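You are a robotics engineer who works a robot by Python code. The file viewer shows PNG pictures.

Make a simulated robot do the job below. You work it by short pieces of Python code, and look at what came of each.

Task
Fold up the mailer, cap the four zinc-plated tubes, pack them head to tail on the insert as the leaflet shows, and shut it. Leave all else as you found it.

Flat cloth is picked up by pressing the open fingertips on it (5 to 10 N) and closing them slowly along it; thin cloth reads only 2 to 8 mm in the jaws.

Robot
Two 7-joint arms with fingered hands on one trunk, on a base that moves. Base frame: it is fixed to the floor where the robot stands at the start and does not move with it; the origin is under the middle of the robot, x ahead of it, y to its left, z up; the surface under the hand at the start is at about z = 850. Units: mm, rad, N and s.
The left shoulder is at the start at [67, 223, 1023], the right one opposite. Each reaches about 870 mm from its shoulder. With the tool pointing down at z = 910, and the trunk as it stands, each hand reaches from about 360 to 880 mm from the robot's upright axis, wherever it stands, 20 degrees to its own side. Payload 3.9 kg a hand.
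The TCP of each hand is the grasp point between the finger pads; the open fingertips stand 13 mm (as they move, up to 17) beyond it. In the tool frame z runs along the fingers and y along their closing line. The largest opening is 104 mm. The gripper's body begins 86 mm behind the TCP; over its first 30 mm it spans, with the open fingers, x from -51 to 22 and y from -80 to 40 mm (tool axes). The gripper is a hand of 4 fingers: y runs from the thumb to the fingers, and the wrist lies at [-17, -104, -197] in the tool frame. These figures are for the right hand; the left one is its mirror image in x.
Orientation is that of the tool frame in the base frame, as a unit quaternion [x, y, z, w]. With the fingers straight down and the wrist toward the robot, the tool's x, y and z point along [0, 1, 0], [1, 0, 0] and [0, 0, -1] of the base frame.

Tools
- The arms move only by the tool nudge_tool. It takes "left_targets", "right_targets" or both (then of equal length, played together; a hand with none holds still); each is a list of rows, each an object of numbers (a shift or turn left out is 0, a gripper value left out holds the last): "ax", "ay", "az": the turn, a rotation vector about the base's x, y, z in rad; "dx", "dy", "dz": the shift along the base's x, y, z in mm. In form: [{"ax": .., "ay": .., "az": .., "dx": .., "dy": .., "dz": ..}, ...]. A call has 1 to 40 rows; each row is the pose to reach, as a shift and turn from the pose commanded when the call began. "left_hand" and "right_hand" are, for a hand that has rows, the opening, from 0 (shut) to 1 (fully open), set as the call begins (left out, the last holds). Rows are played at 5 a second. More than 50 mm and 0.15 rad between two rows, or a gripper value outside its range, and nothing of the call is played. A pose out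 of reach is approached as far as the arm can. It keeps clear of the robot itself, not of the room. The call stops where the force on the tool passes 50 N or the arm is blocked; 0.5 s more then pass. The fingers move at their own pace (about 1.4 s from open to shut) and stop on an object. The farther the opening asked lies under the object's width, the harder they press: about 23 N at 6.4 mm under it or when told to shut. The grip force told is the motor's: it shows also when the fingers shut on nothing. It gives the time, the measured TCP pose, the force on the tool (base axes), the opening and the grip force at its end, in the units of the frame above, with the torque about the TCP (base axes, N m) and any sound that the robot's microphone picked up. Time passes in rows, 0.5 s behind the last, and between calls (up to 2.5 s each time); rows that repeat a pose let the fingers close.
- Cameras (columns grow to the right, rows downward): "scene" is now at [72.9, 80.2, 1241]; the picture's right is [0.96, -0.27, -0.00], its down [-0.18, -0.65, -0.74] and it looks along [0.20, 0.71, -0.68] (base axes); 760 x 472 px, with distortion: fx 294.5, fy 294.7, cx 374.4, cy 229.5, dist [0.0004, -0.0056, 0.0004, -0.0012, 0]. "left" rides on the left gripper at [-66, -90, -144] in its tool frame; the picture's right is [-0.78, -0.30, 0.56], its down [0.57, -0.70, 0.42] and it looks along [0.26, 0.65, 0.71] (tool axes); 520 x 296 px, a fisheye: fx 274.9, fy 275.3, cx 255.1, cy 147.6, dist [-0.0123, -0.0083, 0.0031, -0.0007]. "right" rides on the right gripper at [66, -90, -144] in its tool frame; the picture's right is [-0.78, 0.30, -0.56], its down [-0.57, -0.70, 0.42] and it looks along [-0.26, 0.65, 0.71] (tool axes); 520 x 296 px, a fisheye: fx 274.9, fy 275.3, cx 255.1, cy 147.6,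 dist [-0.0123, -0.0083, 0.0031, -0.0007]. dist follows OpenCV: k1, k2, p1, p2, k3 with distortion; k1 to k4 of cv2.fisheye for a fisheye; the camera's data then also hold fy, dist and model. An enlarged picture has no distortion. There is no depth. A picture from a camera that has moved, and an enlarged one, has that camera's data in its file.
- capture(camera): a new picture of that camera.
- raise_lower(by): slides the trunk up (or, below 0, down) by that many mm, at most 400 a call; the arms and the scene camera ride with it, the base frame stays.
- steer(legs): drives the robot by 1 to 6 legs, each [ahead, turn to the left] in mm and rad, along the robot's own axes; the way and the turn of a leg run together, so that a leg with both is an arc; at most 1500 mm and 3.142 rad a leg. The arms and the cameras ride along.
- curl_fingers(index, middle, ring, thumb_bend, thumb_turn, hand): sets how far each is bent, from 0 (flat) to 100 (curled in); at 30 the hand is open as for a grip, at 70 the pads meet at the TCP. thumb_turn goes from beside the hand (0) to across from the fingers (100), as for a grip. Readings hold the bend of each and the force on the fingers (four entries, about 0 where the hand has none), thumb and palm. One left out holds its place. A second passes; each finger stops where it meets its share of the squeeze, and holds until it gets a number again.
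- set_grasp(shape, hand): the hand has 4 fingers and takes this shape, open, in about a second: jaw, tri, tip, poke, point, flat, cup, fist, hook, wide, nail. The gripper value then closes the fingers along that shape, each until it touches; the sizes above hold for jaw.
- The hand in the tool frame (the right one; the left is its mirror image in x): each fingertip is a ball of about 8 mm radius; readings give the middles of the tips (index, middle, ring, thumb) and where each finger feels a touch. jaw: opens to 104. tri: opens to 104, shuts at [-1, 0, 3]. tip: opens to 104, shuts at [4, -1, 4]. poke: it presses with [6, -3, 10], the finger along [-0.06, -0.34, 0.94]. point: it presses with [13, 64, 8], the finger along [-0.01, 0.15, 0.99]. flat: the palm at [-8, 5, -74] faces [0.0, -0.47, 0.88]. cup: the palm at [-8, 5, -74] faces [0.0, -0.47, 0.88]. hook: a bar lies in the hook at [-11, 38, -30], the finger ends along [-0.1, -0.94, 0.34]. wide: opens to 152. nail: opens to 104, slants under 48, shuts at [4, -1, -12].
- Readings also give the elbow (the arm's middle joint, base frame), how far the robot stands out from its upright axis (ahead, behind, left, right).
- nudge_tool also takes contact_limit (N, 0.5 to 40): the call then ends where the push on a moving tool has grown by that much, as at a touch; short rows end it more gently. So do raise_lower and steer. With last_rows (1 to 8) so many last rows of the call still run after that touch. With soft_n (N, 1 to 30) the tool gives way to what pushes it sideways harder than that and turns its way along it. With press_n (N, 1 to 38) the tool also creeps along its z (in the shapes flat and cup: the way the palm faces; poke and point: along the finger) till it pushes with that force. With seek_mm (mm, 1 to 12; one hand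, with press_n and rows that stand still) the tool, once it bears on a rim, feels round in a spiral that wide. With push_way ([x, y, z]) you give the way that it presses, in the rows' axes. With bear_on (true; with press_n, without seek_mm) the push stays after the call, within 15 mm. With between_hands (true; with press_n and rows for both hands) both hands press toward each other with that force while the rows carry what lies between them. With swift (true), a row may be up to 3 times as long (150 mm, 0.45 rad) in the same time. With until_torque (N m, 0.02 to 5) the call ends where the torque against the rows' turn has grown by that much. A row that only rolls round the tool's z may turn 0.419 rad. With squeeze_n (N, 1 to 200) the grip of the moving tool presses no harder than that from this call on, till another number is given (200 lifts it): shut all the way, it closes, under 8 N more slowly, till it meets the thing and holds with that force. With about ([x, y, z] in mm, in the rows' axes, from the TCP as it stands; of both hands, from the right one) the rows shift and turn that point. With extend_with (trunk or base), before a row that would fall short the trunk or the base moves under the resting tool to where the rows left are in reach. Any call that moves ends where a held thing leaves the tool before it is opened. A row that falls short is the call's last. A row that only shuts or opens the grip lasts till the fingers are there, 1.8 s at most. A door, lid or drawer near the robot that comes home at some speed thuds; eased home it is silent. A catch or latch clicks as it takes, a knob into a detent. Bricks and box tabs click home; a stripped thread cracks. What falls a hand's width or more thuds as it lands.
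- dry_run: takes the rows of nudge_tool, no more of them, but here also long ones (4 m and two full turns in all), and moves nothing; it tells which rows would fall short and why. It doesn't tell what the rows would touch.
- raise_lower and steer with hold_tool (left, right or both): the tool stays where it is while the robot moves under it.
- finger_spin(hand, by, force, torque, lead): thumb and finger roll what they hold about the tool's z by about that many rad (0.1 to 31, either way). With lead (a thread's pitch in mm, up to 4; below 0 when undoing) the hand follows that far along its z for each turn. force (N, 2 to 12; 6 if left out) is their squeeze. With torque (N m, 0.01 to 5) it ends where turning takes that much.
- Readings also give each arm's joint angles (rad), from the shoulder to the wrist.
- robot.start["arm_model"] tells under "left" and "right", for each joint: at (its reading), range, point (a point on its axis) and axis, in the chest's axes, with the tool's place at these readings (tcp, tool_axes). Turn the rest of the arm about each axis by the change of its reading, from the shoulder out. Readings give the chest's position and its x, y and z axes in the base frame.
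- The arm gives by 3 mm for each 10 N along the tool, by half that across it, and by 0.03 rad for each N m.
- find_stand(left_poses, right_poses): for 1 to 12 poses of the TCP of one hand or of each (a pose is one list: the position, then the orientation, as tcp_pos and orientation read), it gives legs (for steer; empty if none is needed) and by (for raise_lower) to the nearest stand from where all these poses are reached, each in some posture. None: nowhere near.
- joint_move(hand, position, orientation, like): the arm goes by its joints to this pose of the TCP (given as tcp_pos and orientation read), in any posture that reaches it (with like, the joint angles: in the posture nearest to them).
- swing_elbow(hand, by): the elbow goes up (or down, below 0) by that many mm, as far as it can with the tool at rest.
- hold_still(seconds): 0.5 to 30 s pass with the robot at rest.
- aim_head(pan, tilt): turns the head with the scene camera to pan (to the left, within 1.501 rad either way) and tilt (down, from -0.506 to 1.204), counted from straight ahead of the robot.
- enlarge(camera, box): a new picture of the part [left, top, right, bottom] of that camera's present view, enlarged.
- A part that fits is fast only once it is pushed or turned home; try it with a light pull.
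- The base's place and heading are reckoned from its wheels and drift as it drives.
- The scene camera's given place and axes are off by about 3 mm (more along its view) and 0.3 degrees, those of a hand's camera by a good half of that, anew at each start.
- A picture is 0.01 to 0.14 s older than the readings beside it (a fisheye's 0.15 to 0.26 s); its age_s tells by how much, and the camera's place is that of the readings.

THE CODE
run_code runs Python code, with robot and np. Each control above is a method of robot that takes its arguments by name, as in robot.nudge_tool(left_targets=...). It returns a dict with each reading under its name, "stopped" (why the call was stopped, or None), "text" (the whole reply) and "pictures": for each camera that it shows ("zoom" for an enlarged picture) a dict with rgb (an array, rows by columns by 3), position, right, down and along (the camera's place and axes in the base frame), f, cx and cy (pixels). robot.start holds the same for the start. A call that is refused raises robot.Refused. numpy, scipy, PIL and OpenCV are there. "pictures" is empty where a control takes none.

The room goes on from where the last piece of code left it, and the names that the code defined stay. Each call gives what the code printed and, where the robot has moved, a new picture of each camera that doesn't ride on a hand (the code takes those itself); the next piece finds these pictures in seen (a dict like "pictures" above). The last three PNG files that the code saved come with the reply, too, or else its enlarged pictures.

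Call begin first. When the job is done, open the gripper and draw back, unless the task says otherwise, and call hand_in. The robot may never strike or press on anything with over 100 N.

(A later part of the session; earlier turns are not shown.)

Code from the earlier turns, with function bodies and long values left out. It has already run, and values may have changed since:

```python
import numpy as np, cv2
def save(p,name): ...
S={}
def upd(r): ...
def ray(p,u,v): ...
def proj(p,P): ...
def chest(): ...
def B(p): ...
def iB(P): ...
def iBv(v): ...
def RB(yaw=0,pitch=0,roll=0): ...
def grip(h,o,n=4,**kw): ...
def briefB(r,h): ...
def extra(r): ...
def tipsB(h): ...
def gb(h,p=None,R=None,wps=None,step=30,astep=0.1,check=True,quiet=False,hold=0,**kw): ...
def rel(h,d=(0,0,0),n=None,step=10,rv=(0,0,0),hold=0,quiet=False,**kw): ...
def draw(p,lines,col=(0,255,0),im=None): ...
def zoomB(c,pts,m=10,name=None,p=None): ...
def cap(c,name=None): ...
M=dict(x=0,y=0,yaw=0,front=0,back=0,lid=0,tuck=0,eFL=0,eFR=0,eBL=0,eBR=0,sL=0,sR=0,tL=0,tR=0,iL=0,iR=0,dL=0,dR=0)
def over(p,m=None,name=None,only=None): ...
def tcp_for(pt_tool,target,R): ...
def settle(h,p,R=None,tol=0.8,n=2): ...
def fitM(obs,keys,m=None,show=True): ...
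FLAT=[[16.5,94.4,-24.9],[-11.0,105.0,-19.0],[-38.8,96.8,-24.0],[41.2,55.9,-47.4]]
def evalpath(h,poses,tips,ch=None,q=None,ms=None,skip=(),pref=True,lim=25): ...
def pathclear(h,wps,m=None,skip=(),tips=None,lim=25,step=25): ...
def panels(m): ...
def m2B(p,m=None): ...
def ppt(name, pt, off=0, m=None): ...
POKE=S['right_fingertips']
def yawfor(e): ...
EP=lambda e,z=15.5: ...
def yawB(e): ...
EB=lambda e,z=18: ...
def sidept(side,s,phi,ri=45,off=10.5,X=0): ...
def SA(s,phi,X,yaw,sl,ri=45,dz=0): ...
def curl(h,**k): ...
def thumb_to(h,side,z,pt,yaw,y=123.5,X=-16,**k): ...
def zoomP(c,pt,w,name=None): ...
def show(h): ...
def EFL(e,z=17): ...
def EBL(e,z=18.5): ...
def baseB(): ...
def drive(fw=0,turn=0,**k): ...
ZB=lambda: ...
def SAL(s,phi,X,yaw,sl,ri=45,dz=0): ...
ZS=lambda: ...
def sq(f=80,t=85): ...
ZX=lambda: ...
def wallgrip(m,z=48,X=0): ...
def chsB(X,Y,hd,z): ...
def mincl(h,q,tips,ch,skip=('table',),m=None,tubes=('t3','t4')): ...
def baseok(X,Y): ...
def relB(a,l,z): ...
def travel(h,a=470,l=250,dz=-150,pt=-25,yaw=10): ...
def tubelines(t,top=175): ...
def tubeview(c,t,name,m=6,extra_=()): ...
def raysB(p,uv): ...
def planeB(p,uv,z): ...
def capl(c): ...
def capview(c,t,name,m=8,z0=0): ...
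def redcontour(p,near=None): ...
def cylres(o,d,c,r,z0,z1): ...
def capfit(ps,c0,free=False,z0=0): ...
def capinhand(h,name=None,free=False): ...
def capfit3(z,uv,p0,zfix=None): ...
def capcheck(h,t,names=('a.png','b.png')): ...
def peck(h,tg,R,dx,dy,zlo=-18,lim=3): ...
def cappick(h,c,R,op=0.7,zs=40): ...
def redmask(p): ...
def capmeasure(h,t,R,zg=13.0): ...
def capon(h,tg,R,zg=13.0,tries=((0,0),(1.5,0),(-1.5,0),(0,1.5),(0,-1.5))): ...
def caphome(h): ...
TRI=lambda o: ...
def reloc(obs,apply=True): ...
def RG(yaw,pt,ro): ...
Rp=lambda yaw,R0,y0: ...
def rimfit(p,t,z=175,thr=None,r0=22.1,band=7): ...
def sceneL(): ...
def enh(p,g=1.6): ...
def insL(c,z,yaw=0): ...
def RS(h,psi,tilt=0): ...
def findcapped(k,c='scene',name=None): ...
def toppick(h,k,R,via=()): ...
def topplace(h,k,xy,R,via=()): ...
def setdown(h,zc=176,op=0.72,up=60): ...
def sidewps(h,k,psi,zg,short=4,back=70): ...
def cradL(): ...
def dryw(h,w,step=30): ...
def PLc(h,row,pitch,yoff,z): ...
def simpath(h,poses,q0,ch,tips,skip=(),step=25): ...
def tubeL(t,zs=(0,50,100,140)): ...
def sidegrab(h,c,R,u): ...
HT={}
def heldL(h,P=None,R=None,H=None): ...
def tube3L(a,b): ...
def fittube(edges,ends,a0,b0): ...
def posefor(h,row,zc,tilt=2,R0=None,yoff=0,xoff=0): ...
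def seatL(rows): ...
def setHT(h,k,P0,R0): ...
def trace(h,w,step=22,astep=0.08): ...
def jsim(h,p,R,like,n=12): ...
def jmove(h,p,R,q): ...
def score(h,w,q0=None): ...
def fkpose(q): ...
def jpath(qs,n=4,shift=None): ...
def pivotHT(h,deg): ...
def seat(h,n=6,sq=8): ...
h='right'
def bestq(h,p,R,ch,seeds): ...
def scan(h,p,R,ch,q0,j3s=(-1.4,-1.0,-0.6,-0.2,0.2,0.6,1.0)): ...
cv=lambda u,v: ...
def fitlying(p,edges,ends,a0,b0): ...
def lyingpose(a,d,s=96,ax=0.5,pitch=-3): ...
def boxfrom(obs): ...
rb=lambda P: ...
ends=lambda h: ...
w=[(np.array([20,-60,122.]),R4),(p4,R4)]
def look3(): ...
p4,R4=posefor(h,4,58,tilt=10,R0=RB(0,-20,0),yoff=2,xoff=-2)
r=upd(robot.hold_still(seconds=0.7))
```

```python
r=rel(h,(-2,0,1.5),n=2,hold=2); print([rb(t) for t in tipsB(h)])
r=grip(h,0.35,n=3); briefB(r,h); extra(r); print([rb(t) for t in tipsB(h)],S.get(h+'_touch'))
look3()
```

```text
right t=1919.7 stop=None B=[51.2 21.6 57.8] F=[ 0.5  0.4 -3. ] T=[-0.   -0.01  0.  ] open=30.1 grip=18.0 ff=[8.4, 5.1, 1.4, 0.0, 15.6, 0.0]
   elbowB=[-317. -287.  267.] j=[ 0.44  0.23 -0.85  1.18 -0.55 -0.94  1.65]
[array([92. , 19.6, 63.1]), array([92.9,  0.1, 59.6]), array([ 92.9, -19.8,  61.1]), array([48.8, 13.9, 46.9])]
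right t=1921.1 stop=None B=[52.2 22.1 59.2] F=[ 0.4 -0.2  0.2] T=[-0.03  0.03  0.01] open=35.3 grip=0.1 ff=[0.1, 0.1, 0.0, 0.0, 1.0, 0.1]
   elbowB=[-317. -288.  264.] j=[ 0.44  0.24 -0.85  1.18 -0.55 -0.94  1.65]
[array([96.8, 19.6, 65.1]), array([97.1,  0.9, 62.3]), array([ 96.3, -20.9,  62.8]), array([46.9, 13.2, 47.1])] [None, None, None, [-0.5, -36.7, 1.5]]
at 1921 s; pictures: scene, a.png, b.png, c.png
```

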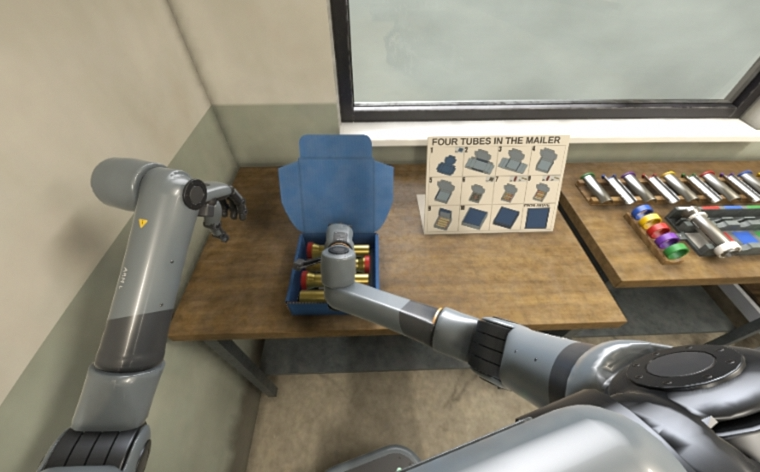

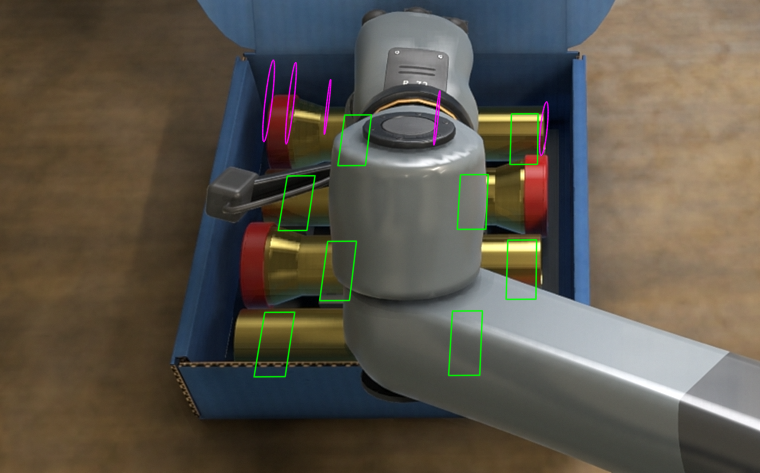

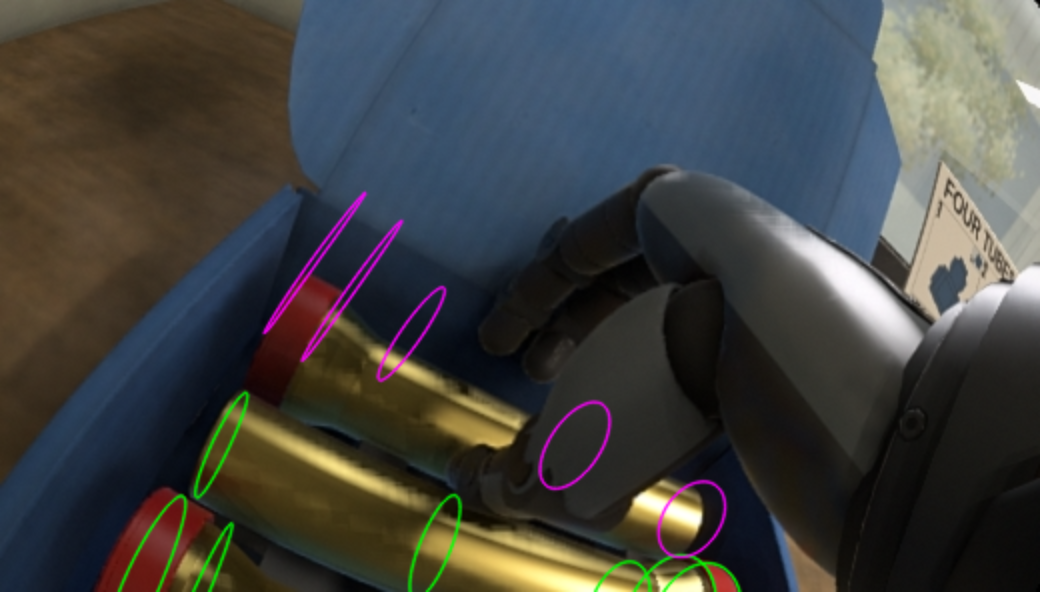

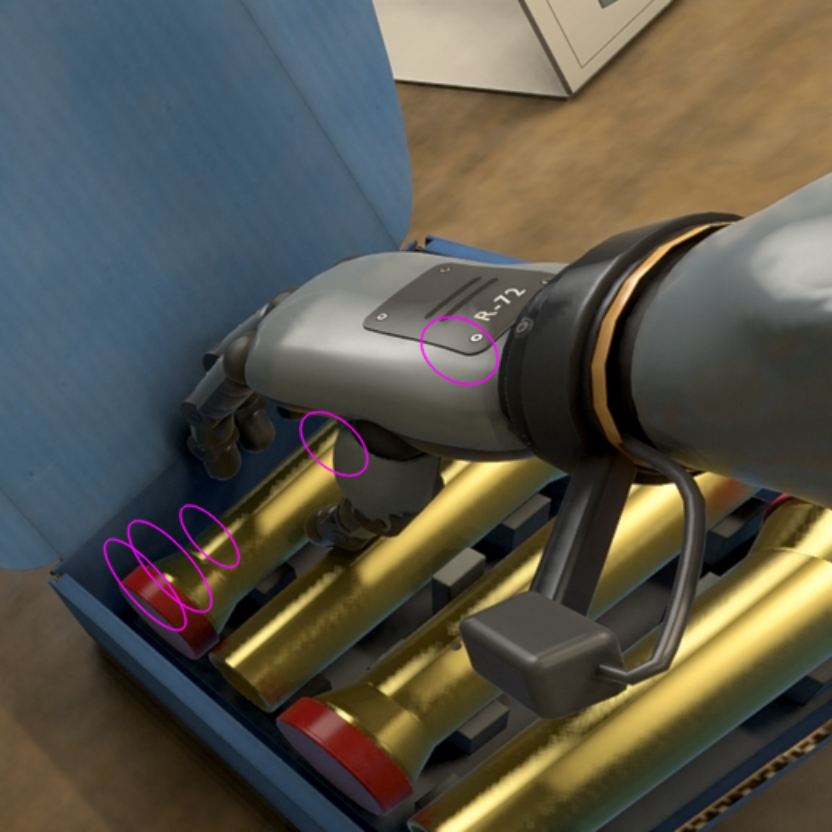

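```python
HT.pop(h)
rel(h,(0,0,14),step=3,hold=0,quiet=True); rel(h,(-15,0,60),step=15,quiet=True)
w=[(np.array([-10,-260,210.]),RB(0,-8,0))]; pathclear(h,w,M,lim=60); gb(h,wps=w,step=28,hold=1)
z=ZX(); save(draw(z,seatL([1,2,3,4]),im=enh(z)),'a.png')
zl=zoomB('left',[m2B((x,y,z_)) for x in(-110,110) for y in (-110,110) for z_ in (0,70)],3); save(cv2.resize(draw(zl,seatL([1,2,3,4]),im=enh(zl)),None,fx=1.6,fy=1.6),'c.png')
```

```text
path right margin 0.31 err 0.0 q [-0.1  0.9 -0.3  2.2  0.2 -1.3  1. ] [(48, 'lid', 'middle_t')]
right t=1926.8 stop=None B=[ -11.  -260.2  209.8] F=[ 0.  -0.4  0.3] T=[0.   0.   0.01] open=36.7 grip=0.1 ff=[0.0, 0.0, 0.0, 0.0, 0.1, 0.1]
   elbowB=[-401. -502.  323.] j=[-0.07  0.88 -0.28  2.21  0.18 -1.25  0.98]
at 1927 s; pictures: scene, a.png, c.png
```

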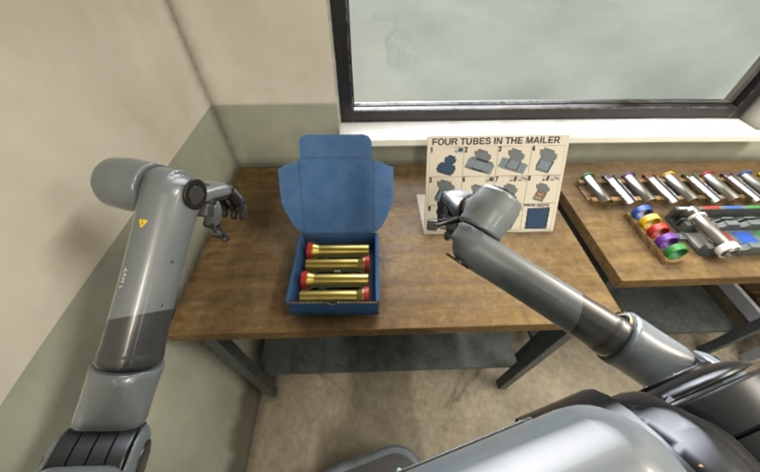

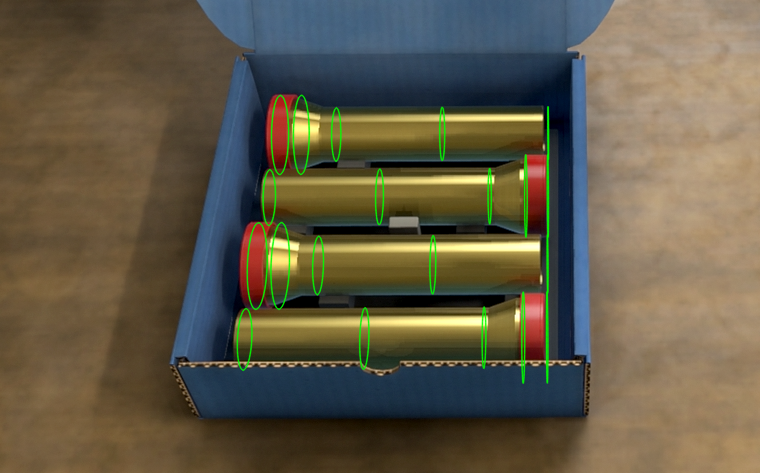

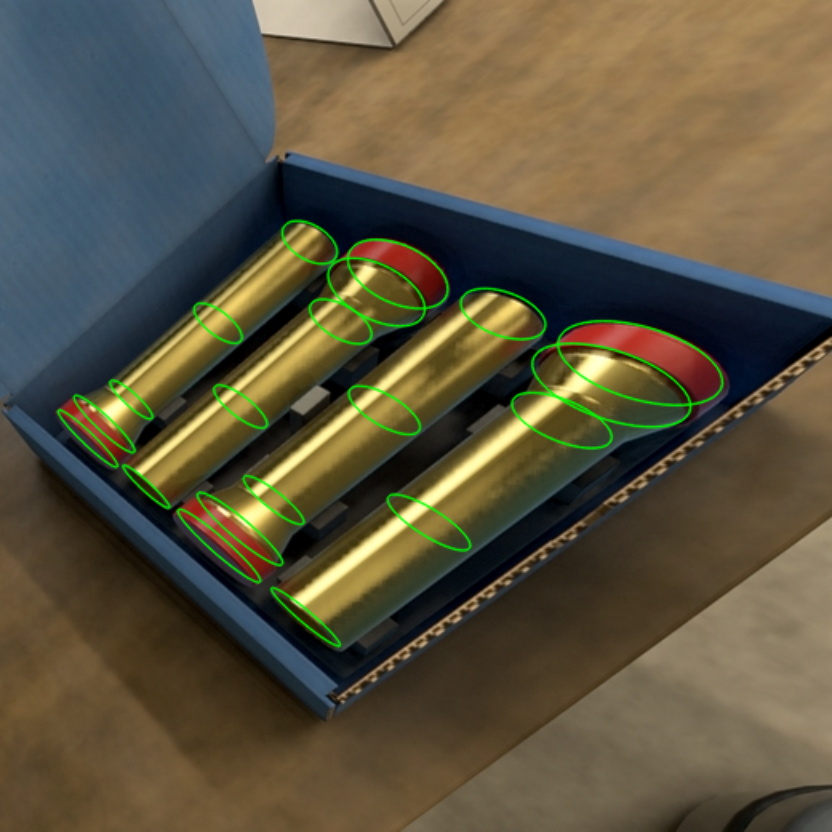

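```python
print(FLAT,POKE,TRI)
gb(h,np.array([-40,-420,230.]),RB(0,-8,0),step=28,hold=1,quiet=True)
P=panels(M); zl=zoomB('scene',np.vstack([P[k] for k in('lid','dL','dR','tuck')]),8); save(over(zl),'a.png')
z9=zoomB('scene',[(150,-256,0),(150,-680,0),(200,-256,95),(200,-680,95)],3); save(z9['rgb'],'b.png')
```

```text
[[16.5, 94.4, -24.9], [-11.0, 105.0, -19.0], [-38.8, 96.8, -24.0], [41.2, 55.9, -47.4]] [[6.7, -0.4, 3.4], [-10.7, -2.9, -45.7], [-30.2, -7.0, -53.8], [6.2, -4.2, -39.9]] <function <lambda> at 0x7fdb8e7d7740>
at 1929 s; pictures: scene, a.png, b.png
```

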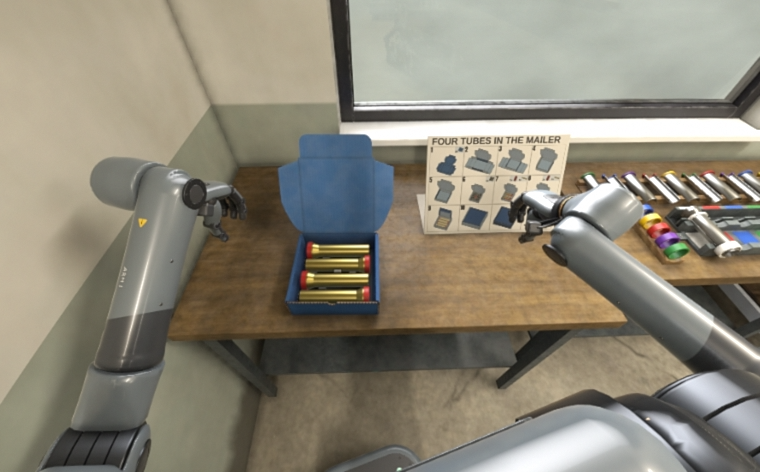

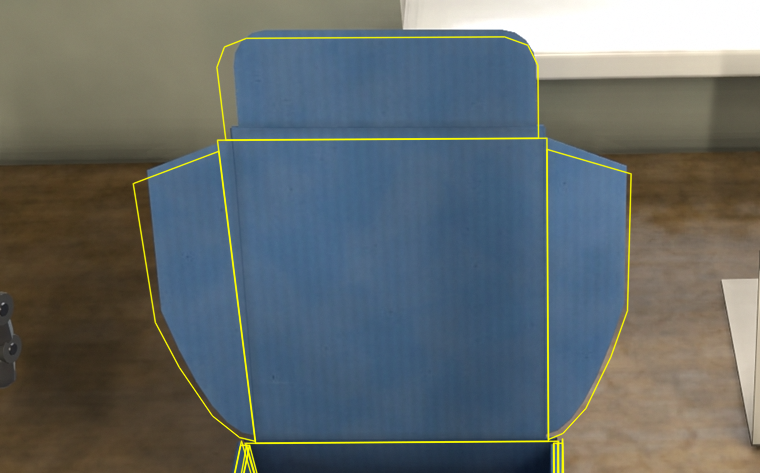

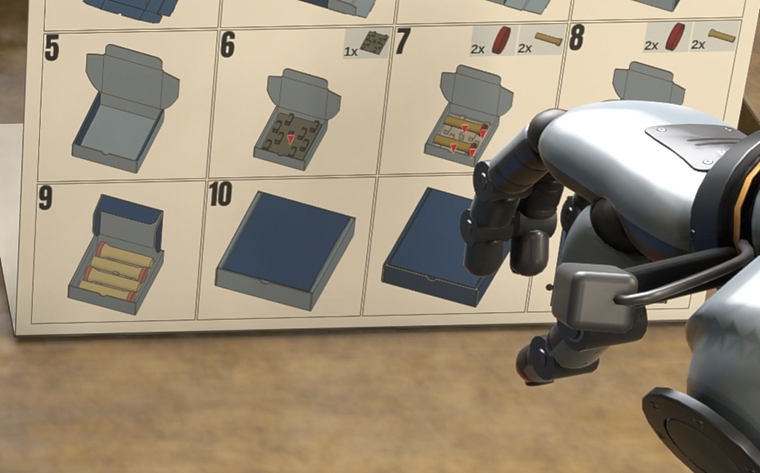

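```python
P0=panels({k:0 for k in M})
for k in('lid','dL','dR','tuck','back'): print(k,P0[k].round(1).tolist(), proj(zl,B(panels(M)[k])).round().tolist())
```

```text
lid [[176.5, 103.3, 2.0], [390.5, 103.3, 2.0], [390.5, -103.3, 2.0], [176.5, -103.3, 2.0]] [[255.0, 443.0], [217.0, 140.0], [546.0, 138.0], [548.0, 441.0]]
dL [[178.0, 103.3, 2.0], [181.0, 114.0, 2.0], [198.0, 131.0, 2.0], [235.0, 149.0, 2.0], [268.0, 160.5, 2.0], [363.0, 160.5, 2.0], [383.5, 103.3, 2.0]] [[255.0, 441.0], [239.0, 437.0], [212.0, 415.0], [179.0, 367.0], [155.0, 322.0], [133.0, 183.0], [218.0, 151.0]]
dR [[178.0, -103.3, 2.0], [181.0, -114.0, 2.0], [198.0, -131.0, 2.0], [235.0, -149.0, 2.0], [268.0, -160.5, 2.0], [363.0, -160.5, 2.0], [383.5, -103.3, 2.0]] [[548.0, 439.0], [562.0, 433.0], [585.0, 408.0], [610.0, 357.0], [627.0, 310.0], [631.0, 173.0], [547.0, 149.0]]
tuck [[390.5, 98.0, 2.0], [435.0, 98.0, 2.0], [447.0, 92.0, 2.0], [452.0, 78.0, 2.0], [452.0, -78.0, 2.0], [447.0, -92.0, 2.0], [435.0, -98.0, 2.0], [390.5, -98.0, 2.0]] [[225.0, 140.0], [216.0, 67.0], [224.0, 47.0], [246.0, 38.0], [504.0, 36.0], [527.0, 45.0], [537.0, 65.0], [538.0, 138.0]]
back [[109.5, 110.5, 2.0], [176.5, 110.5, 2.0], [176.5, -110.5, 2.0], [109.5, -110.5, 2.0]] [[262.0, 501.0], [245.0, 443.0], [558.0, 441.0], [558.0, 499.0]]
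at 1929 s; pictures: none, as the robot has not moved
```

```python
fitM([(zl,'lid',1,231,127),(zl,'lid',2,545,125),(zl,'dL',5,147,170),(zl,'dR',5,626,166),(zl,'dL',4,161,310),(zl,'dR',4,627,308)],['lid','dL','dR'])
save(over(zl),'a.png')
pl=cap('left'); save(cv2.resize(over(pl),None,fx=2,fy=2),'b.png')
pr=cap('right'); save(cv2.resize(over(pr),None,fx=2,fy=2),'c.png')
```

```text
{'lid': -32.5, 'dL': -1.6, 'dR': -17.2} res [ 0.6  4.   1.2  4.1  2.2  3.9  1.   3.3  1.5  4.9 -1.7 -0.1]
at 1929 s; pictures: a.png, b.png, c.png
```

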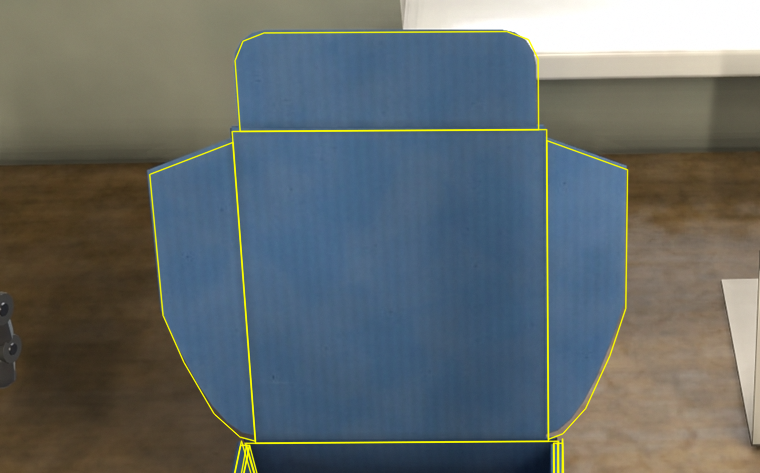

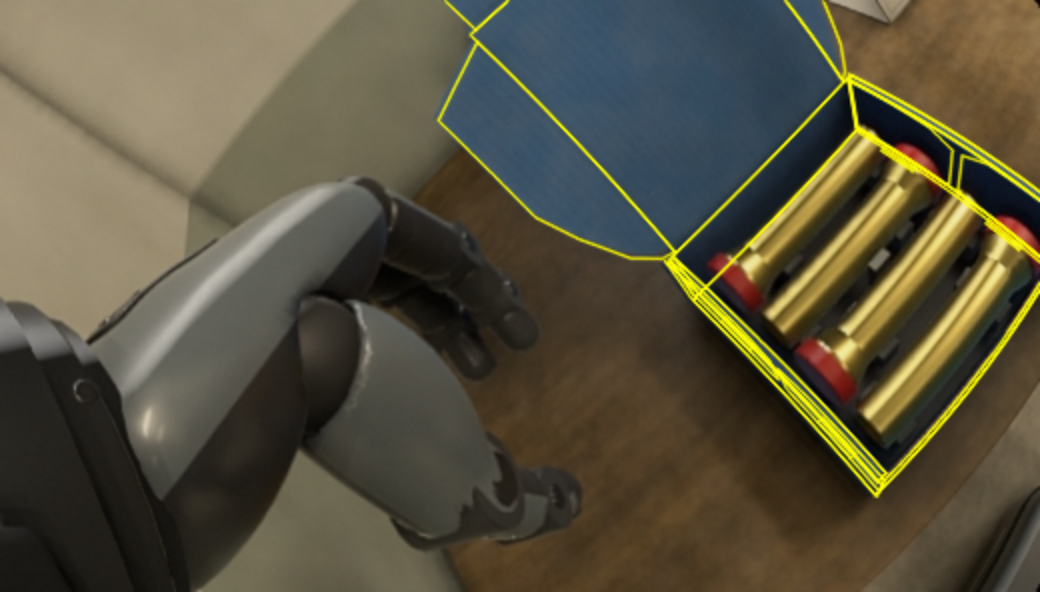

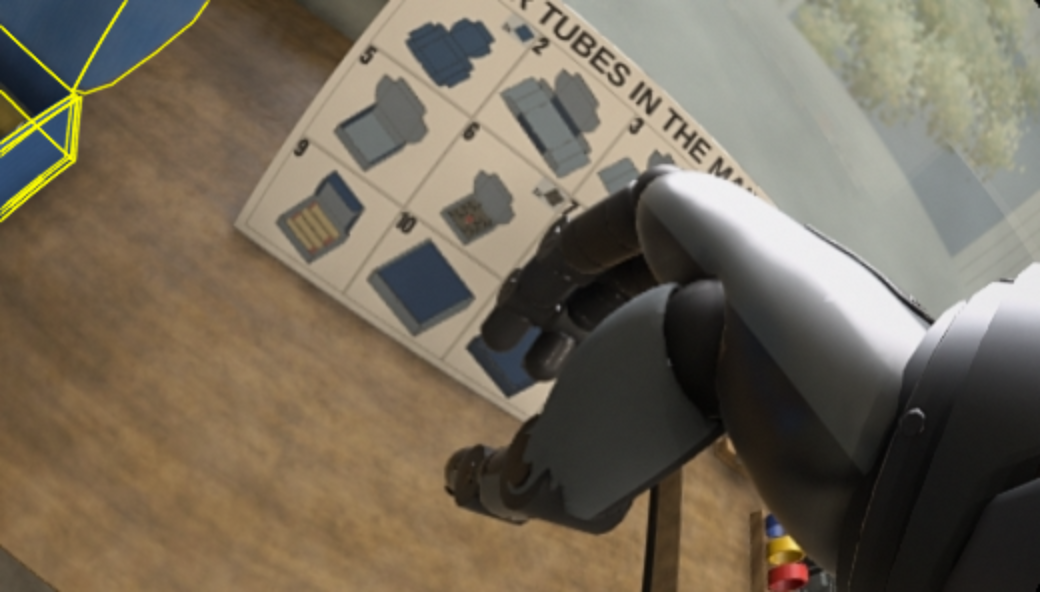

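```python
gb(h,np.array([10,-330,250.]),RB(0,-5,0),step=28,hold=1,quiet=True)
r=upd(robot.swing_elbow(hand=h,by=-35))
drive(45,0,hold_tool='both'); print(iB(S['left_elbow']).round(),S['left_joint angles'],S['right_joint angles'])
drive(0,-10,hold_tool='both'); print(iB(S['left_elbow']).round(),S['left_joint angles'],S['right_joint angles'])
upd(robot.aim_head(pan=0.08,tilt=0.75))
z=ZX(); save(draw(z,seatL([1,2,3,4]),im=over(z)),'a.png'); save(enh(z),'b.png'); print(iB(chest()[0]).round())
```

```text
drive 45 0 None [-561.4  -89.9   16.5]
[-442.  246.  268.] [0.374, 0.291, -0.239, 1.99, 0.426, -1.581, 0.063] [-0.286, 0.923, 0.093, 2.321, 0.466, -1.278, 0.768]
drive 0 -10 None [-565.4  -93.     6.7]
[-437.  247.  254.] [0.204, 0.365, -0.056, 2.135, 0.447, -1.614, 0.063] [0.049, 0.915, -0.211, 2.222, 0.443, -1.318, 0.777]
[-561.  -91.  515.]
at 1937 s; pictures: scene, a.png, b.png
```

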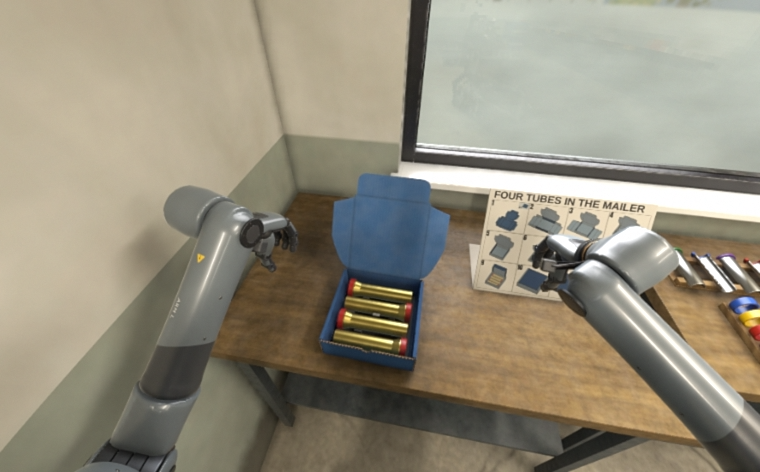

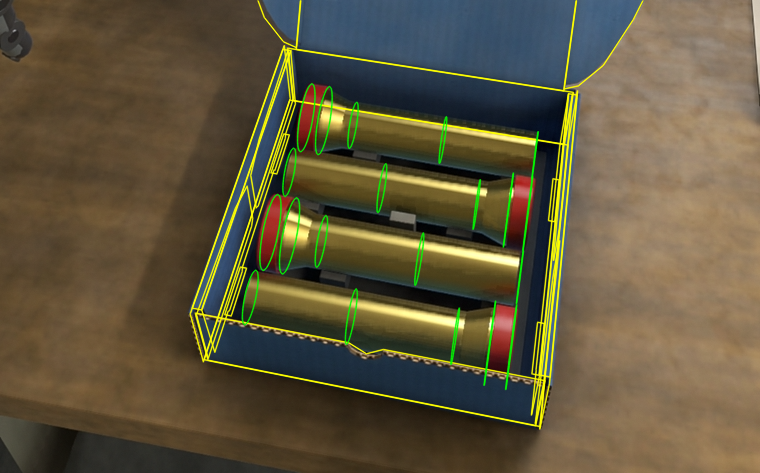

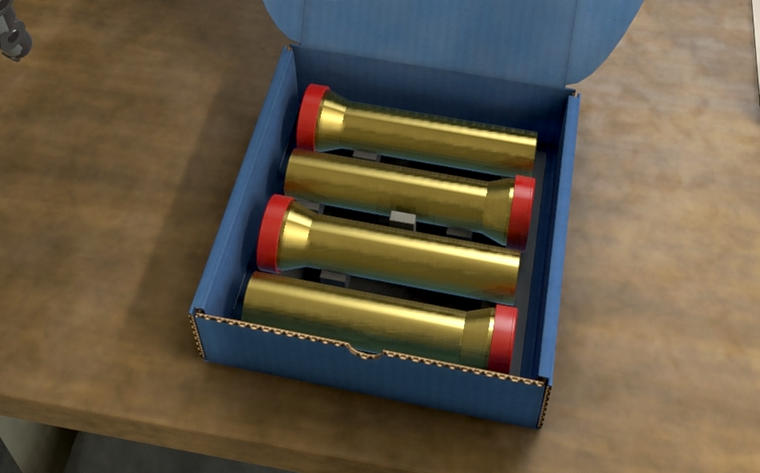

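```python
za=zoomB('scene',[m2B((x,y,z_)) for x in(85,135) for y in (-135,-85) for z_ in (55,95)],2); save(enh(za),'a.png')
zb=zoomB('left',[m2B((x,y,z_)) for x in(70,135) for y in (85,140) for z_ in (45,100)],2); save(cv2.resize(enh(zb),None,fx=1.5,fy=1.5),'b.png')
zc=zoomB('left',[m2B((x,y,z_)) for x in(-115,-60) for y in (-112,112) for z_ in (20,70)],2); save(cv2.resize(enh(zc),None,fx=1.6,fy=1.6),'c.png')
```

```text
at 1937 s; pictures: a.png, b.png, c.png
```

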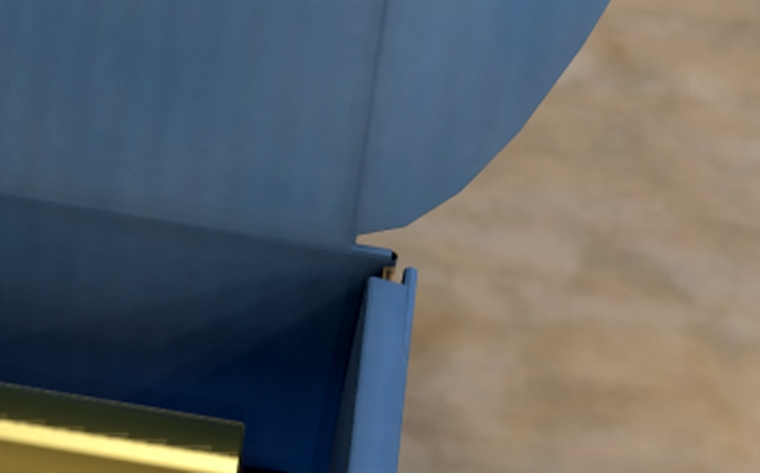

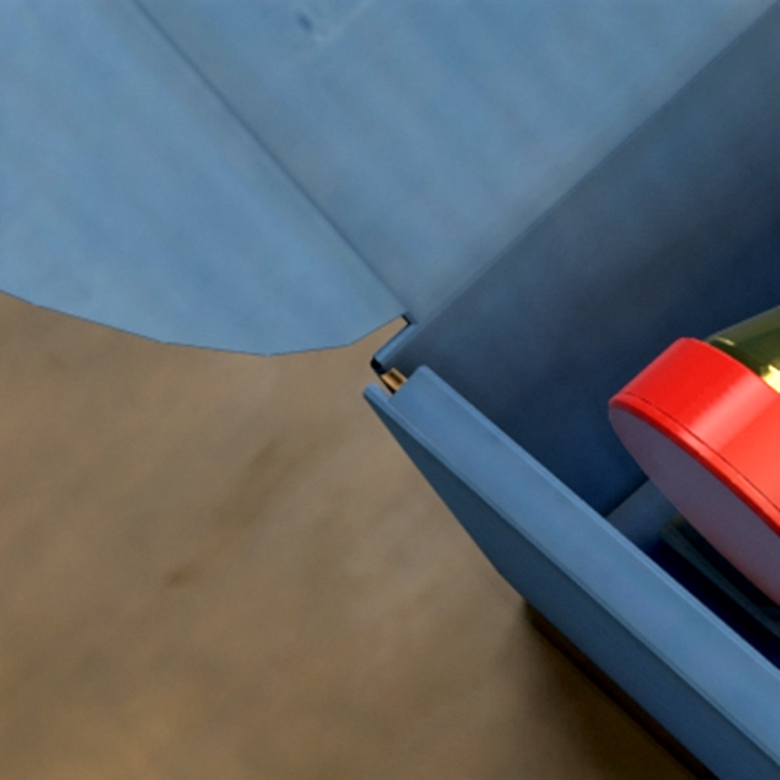

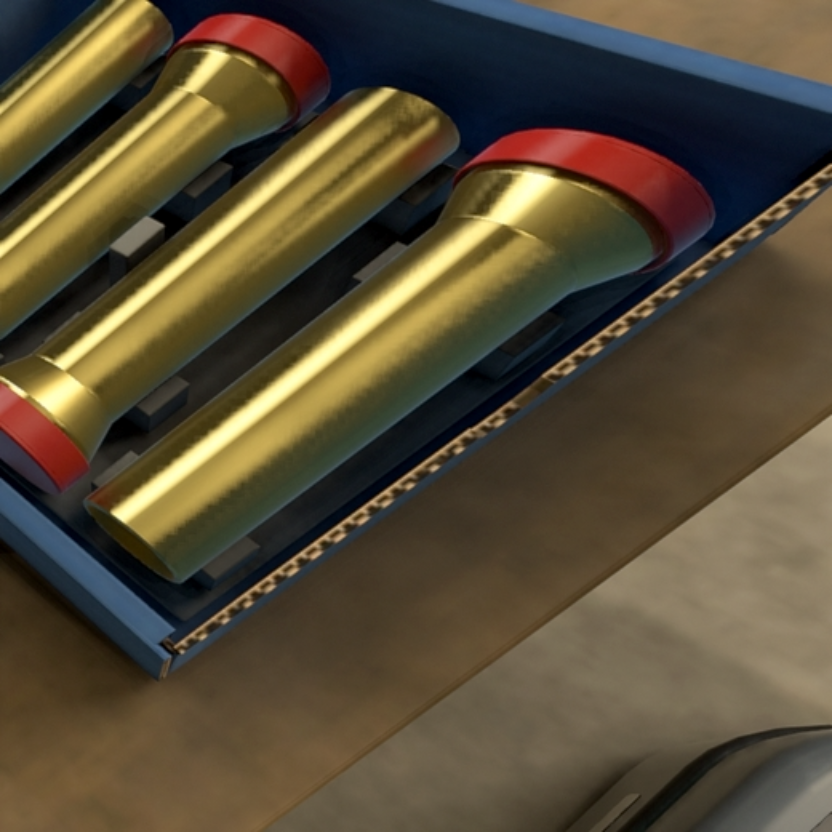

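```python
def onpanel(p,u,v,name,m=None):
    m=m or M; o,d=ray(p,u,v); o,d=iB(o),iBv(d); a=ppt(name,(0,0),0,m); ex=ppt(name,(1,0),0,m)-a; ey=ppt(name,(0,1),0,m)-a
    return np.linalg.solve(np.c_[ex,ey,-d],o-a)[:2]
for uv in [(357,233),(406,226),(461,191),(519,134),(585,42)]: print((onpanel(za,*uv,'dR')*[1,-1]-[176.5,103.3]).round(1))
def FP(side,L,phi,s,w,off=-11):
    sg=1 if side=='L' else -1; return ppt('d'+side,(176.5+s,sg*(103.3+w)),off,dict(M,lid=L,**{'d'+side:phi}))
def LP(L,s,y,off=0): return ppt('lid',(176.5+s,y),off,dict(M,lid=L))
def TP(L,t,s,y,off=0): return ppt('tuck',(390.5+s,y),off,dict(M,lid=L,tuck=t))
PT={'right':np.array(POKE[0]),'left':np.array(POKE[0])*[-1,1,1]}
RP=lambda h,roll=28,pitch=0,yaw=0: RB(yaw*(1 if h=='right' else -1),pitch,roll*(1 if h=='right' else -1))
upd(robot.set_grasp(shape='poke',hand='right')); print(S['right_fingertips'])
h='right'; R=RP(h,22,0)
Ls=[-32,-20,-5,10,25,40]
poses=[(tcp_for(PT[h],FP('R',-32,-17,184,28,-24)+[0,0,45],R),R),(tcp_for(PT[h],FP('R',-32,-17,184,28,-24),R),R)]+[(tcp_for(PT[h],FP('R',L,-14,184,28),R),R) for L in Ls]
print([p.round().tolist() for p,_ in poses])
qs=evalpath(h,poses,S['right_fingertips'],q=S['right_joint angles'],ms=[M,M]+[dict(M,lid=L,dR=-14) for L in Ls],lim=30)
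```

```text
[4.7 1.2]
[ 6.5 10.4]
[13.9 20.1]
[25.7 29.7]
[44.3 39.9]
[[6.4, 1.4, 3.1], [-11.1, -3.1, -43.7], [-29.9, -6.6, -48.5], [12.3, -1.3, -37.3]]
[[213.0, -122.0, 254.0], [213.0, -122.0, 209.0], [202.0, -126.0, 216.0], [169.0, -126.0, 237.0], [123.0, -126.0, 251.0], [75.0, -126.0, 254.0], [28.0, -126.0, 244.0], [-15.0, -126.0, 222.0]]
0 e 0.0 mg 0.78 2 [ 0.8  0.4 -0.4  1.2  0.6 -1.1  0.8] el [-211. -336.  362.] [(13, 'dR', 'index_t'), (13, 'lid', 'index_t'), (16, 'tuck', 'index_t')]
1 e 0.0 mg 0.76 2 [ 0.8  0.4 -0.5  1.1  0.6 -1.   0.7] el [-218. -331.  351.] [(-1, 'dR', 'thumb_t'), (15, 'lid', 'thumb_t'), (23, 'tuck', 'thumb_t')]
2 e 0.0 mg 0.78 2 [ 0.8  0.4 -0.5  1.2  0.6 -1.   0.8] el [-226. -342.  343.] [(2, 'dR', 'index_t'), (21, 'lid', 'index_t'), (29, 'tuck', 'thumb_t')]
3 e 0.0 mg 0.82 2 [ 0.7  0.4 -0.4  1.4  0.5 -1.1  0.8] el [-243. -360.  327.] [(2, 'dR', 'index_t'), (21, 'lid', 'index_t'), (28, 'tuck', 'thumb_t')]
4 e 0.0 mg 0.76 6 [ 0.6  0.4 -0.4  1.7  0.5 -1.2  0.9] el [-268. -378.  309.] [(3, 'dR', 'index_t'), (21, 'lid', 'thumb_t'), (26, 'tuck', 'thumb_t')]
5 e 0.0 mg 0.64 4 [ 0.4  0.5 -0.4  1.9  0.4 -1.3  0.9] el [-298. -392.  292.] [(3, 'dR', 'index_t'), (20, 'lid', 'thumb_t'), (25, 'tuck', 'thumb_t')]
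6 e 0.0 mg 0.48 4 [ 0.3  0.5 -0.5  2.   0.4 -1.3  1. ] el [-332. -405.  275.] [(3, 'dR', 'index_t'), (21, 'lid', 'index_t'), (26, 'tuck', 'thumb_t')]
7 e 0.0 mg 0.36 4 [ 0.2  0.5 -0.5  2.1  0.3 -1.3  1. ] el [-372. -415.  263.] [(2, 'dR', 'index_t'), (21, 'lid', 'index_t'), (30, 'tuck', 'thumb_t')]
at 1939 s; pictures: scene
```

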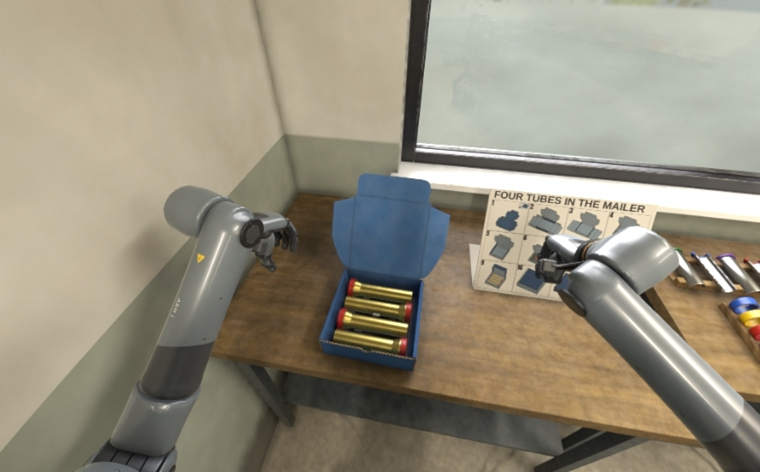

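```python
PT={'right':np.array([6.5,0.5,3.2]),'left':np.array([-6.5,0.5,3.2])}
R=RP(h,22,4); pA=poses[1][0]+[0,-2,7]
w=[(np.array([90,-200,320.]),R),(pA+[0,0,75],R),(pA+[0,0,35],R)]; pathclear(h,w+[(pA,R)],M,lim=50)
gb(h,wps=w,step=22,hold=1); settle(h,*w[-1])
r=gb(h,pA,R,step=6,hold=1,contact_limit=2.5); print(tipsB(h)[0])
def ZL(m=8):
    P=panels(M); return zoomB('scene',np.vstack([P[k] for k in('lid','dL','dR','tuck')]),m)
zl=ZL(14); save(over(zl),'a.png'); pr=cap('right'); save(cv2.resize(over(pr),None,fx=2,fy=2),'b.png')
```

```text
path right margin 0.33 err 0.0 q [ 0.9  0.4 -0.5  1.1  0.7 -1.   0.7] [(3, 'dR', 'index_t'), (15, 'lid', 'index_t'), (18, 'tuck', 'index_t')]
right t=1942.9 stop=None B=[ 213.7 -123.4  249.9] F=[-0.6  0.1  0.2] T=[ 0.02 -0.02 -0.01] open=0.1 grip=0.1 ff=[0.1, 0.0, 0.0, 0.0, 0.0, 0.0]
   elbowB=[-201. -337.  376.] j=[ 0.9   0.42 -0.5   1.14  0.7  -1.11  0.73]
right settled [ 213.4 -123.9  252.6]
right t=1945.8 stop=None B=[ 213.5 -124.9  215.9] F=[-0.   0.4 -0.3] T=[-0.03  0.02 -0.02] open=0.1 grip=0.1 ff=[0.0, 0.1, 0.1, 0.0, 0.1, 0.0]
   elbowB=[-206. -331.  368.] j=[ 0.88  0.4  -0.51  1.08  0.7  -1.04  0.71]
[ 213.601 -116.965  215.412]
at 1946 s; pictures: scene, a.png, b.png
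```

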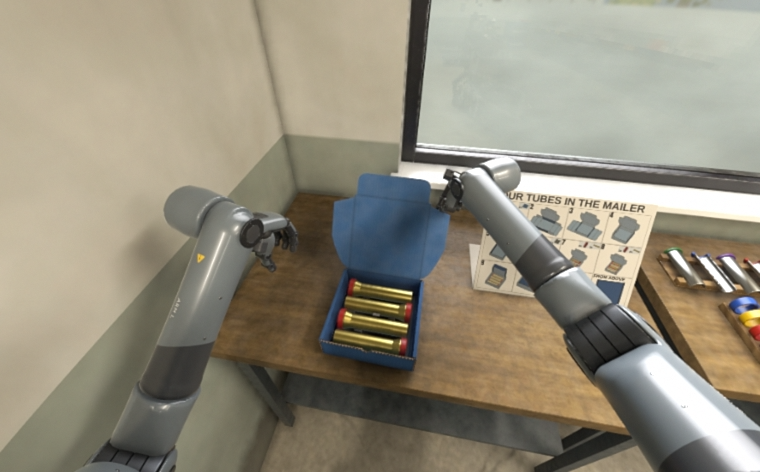

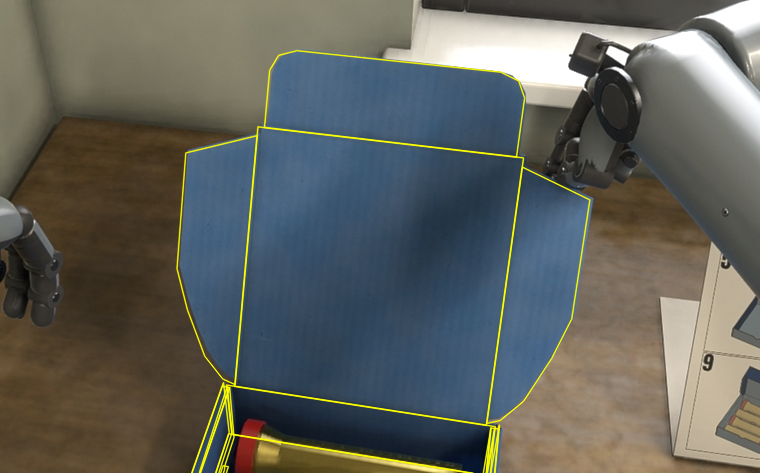

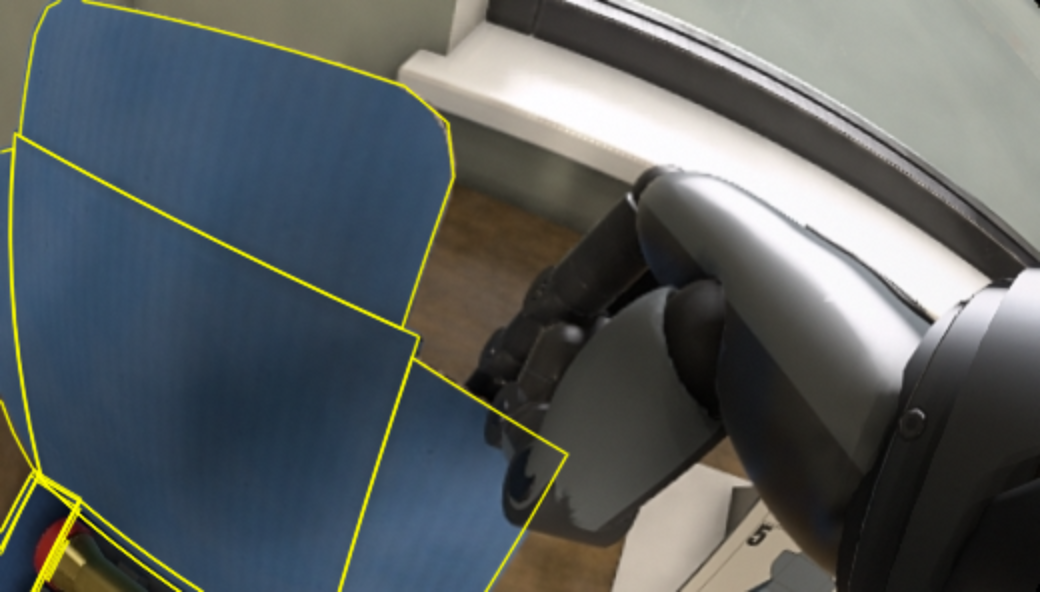

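```python
def meanF(h,t=1.0):
    r=upd(robot.hold_still(seconds=t)); k=h+'_mean force'; return iBv(r[k] if k in r else r[h+'_ft_force']).round(2)
F0=meanF(h); print('F0',F0)
tp=lambda h,p,R:(tcp_for(PT[h],p,R),R)
w=[tp(h,FP('R',L,-14,s_,26),RP(h,22,pt)) for L,s_,pt in[(-28,190,4),(-20,188,3),(-10,186,2),(0,185,0)]]
gb(h,wps=w,step=10,hold=1); print(meanF(h),S[h+'_finger forces'],S.get(h+'_touch'),tipsB(h)[0])
M['lid']=0; zl=ZL(14); save(over(zl),'a.png'); pr=cap('right'); save(cv2.resize(over(pr),None,fx=2,fy=2),'b.png')
```

```text
F0 [-0.05 -0.12  0.12]
right t=1950.0 stop=None B=[ 105.4 -124.6  253.8] F=[ 1.7  0.8 -0.2] T=[ 0.03 -0.02 -0.02] open=0.1 grip=0.1 ff=[0.7, 0.0, 0.0, 0.1, 0.1, 0.0]
   elbowB=[-271. -397.  312.] j=[ 0.55  0.53 -0.48  1.76  0.5  -1.24  0.96]
[0.66 0.26 0.  ] [0.6, 0.0, 0.0, 0.0, 0.0, 0.0] [[4.0, -14.8, -1.1], None, None, None] [  97.315 -119.668  257.278]
at 1951 s; pictures: scene, a.png, b.png
```

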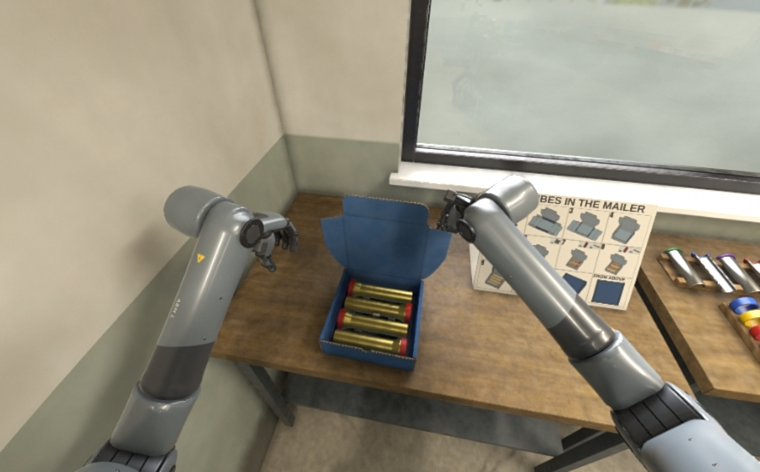

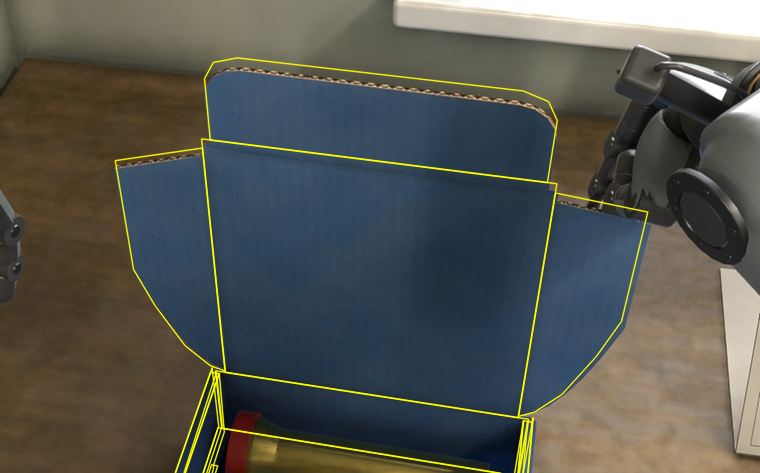

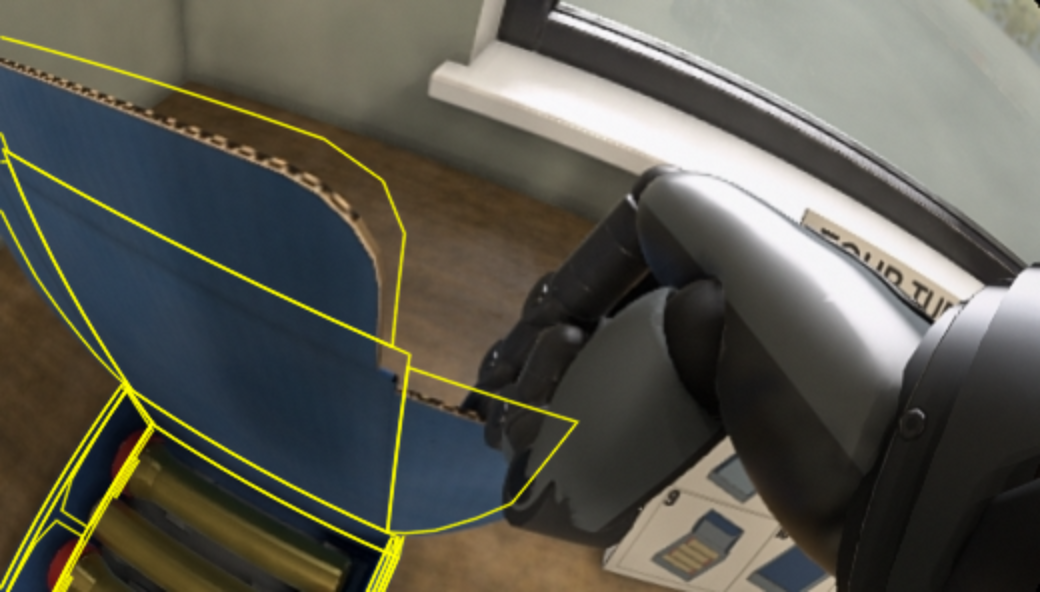

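```python
print(S['right_fingertips'],S['right_bend'])
w=[tp(h,FP('R',L,-14,185,26),RP(h,22,0)) for L in (10,20,30,37)]
gb(h,wps=w,step=10,hold=1); print(meanF(h),S[h+'_finger forces'],S.get(h+'_touch'),tipsB(h)[0],S['right_fingertips'])
M['lid']=39; zl=ZL(14); save(over(zl),'a.png')
w=[tp(h,FP('R',L,-14,185,26),RP(h,22,0)) for L in (30,20,10,0,-8)]
gb(h,wps=w,step=12,hold=1); print(meanF(h),S[h+'_finger forces'],S.get(h+'_touch'),tipsB(h)[0],S['right_fingertips'])
M['lid']=3; zl=ZL(14); save(over(zl),'b.png'); pr=cap('right'); save(cv2.resize(over(pr),None,fx=2,fy=2),'c.png')
```

```text
[[6.1, -8.2, -1.3], [-10.2, -2.5, -44.9], [-29.9, -6.8, -53.7], [7.3, -3.2, -40.8]] [75.0, 93.0, 95.0, 100.0, 100.0]
right t=1954.4 stop=None B=[  -7.2 -122.2  228.4] F=[ 1.1  0.5 -0.3] T=[ 0.01  0.02 -0.05] open=0.1 grip=0.1 ff=[1.3, 0.0, 0.0, 0.1, 0.1, 0.0]
   elbowB=[-353. -435.  278.] j=[ 0.25  0.58 -0.54  2.14  0.33 -1.3   1.09]
[ 1.29  0.59 -0.04] [0.9, 0.0, 0.1, 0.0, 0.1, 0.1] [[2.9, -13.3, 3.5], None, None, None] [ -13.842 -116.449  230.563] [[5.9, -6.8, 0.2], [-10.2, -2.5, -44.9], [-29.9, -6.8, -53.7], [7.3, -3.9, -39.9]]
right t=1958.6 stop=None B=[ 132.5 -123.8  248.1] F=[-0.6  0.   0.2] T=[ 0.02  0.05 -0.02] open=0.1 grip=0.0 ff=[0.0, 0.0, 0.0, 0.1, 0.0, 0.0]
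   elbowB=[-257. -388.  321.] j=[ 0.61  0.5  -0.49  1.64  0.52 -1.21  0.93]
[-0.01 -0.26 -0.15] [0.0, 0.0, 0.1, 0.0, 0.0, 0.1] [[2.9, -13.3, 3.5], None, None, None] [ 132.527 -115.644  248.435] [[7.6, 0.0, 2.8], [-10.2, -2.5, -44.9], [-29.9, -6.8, -53.7], [7.3, -3.9, -39.9]]
at 1960 s; pictures: scene, a.png, b.png, c.png
```

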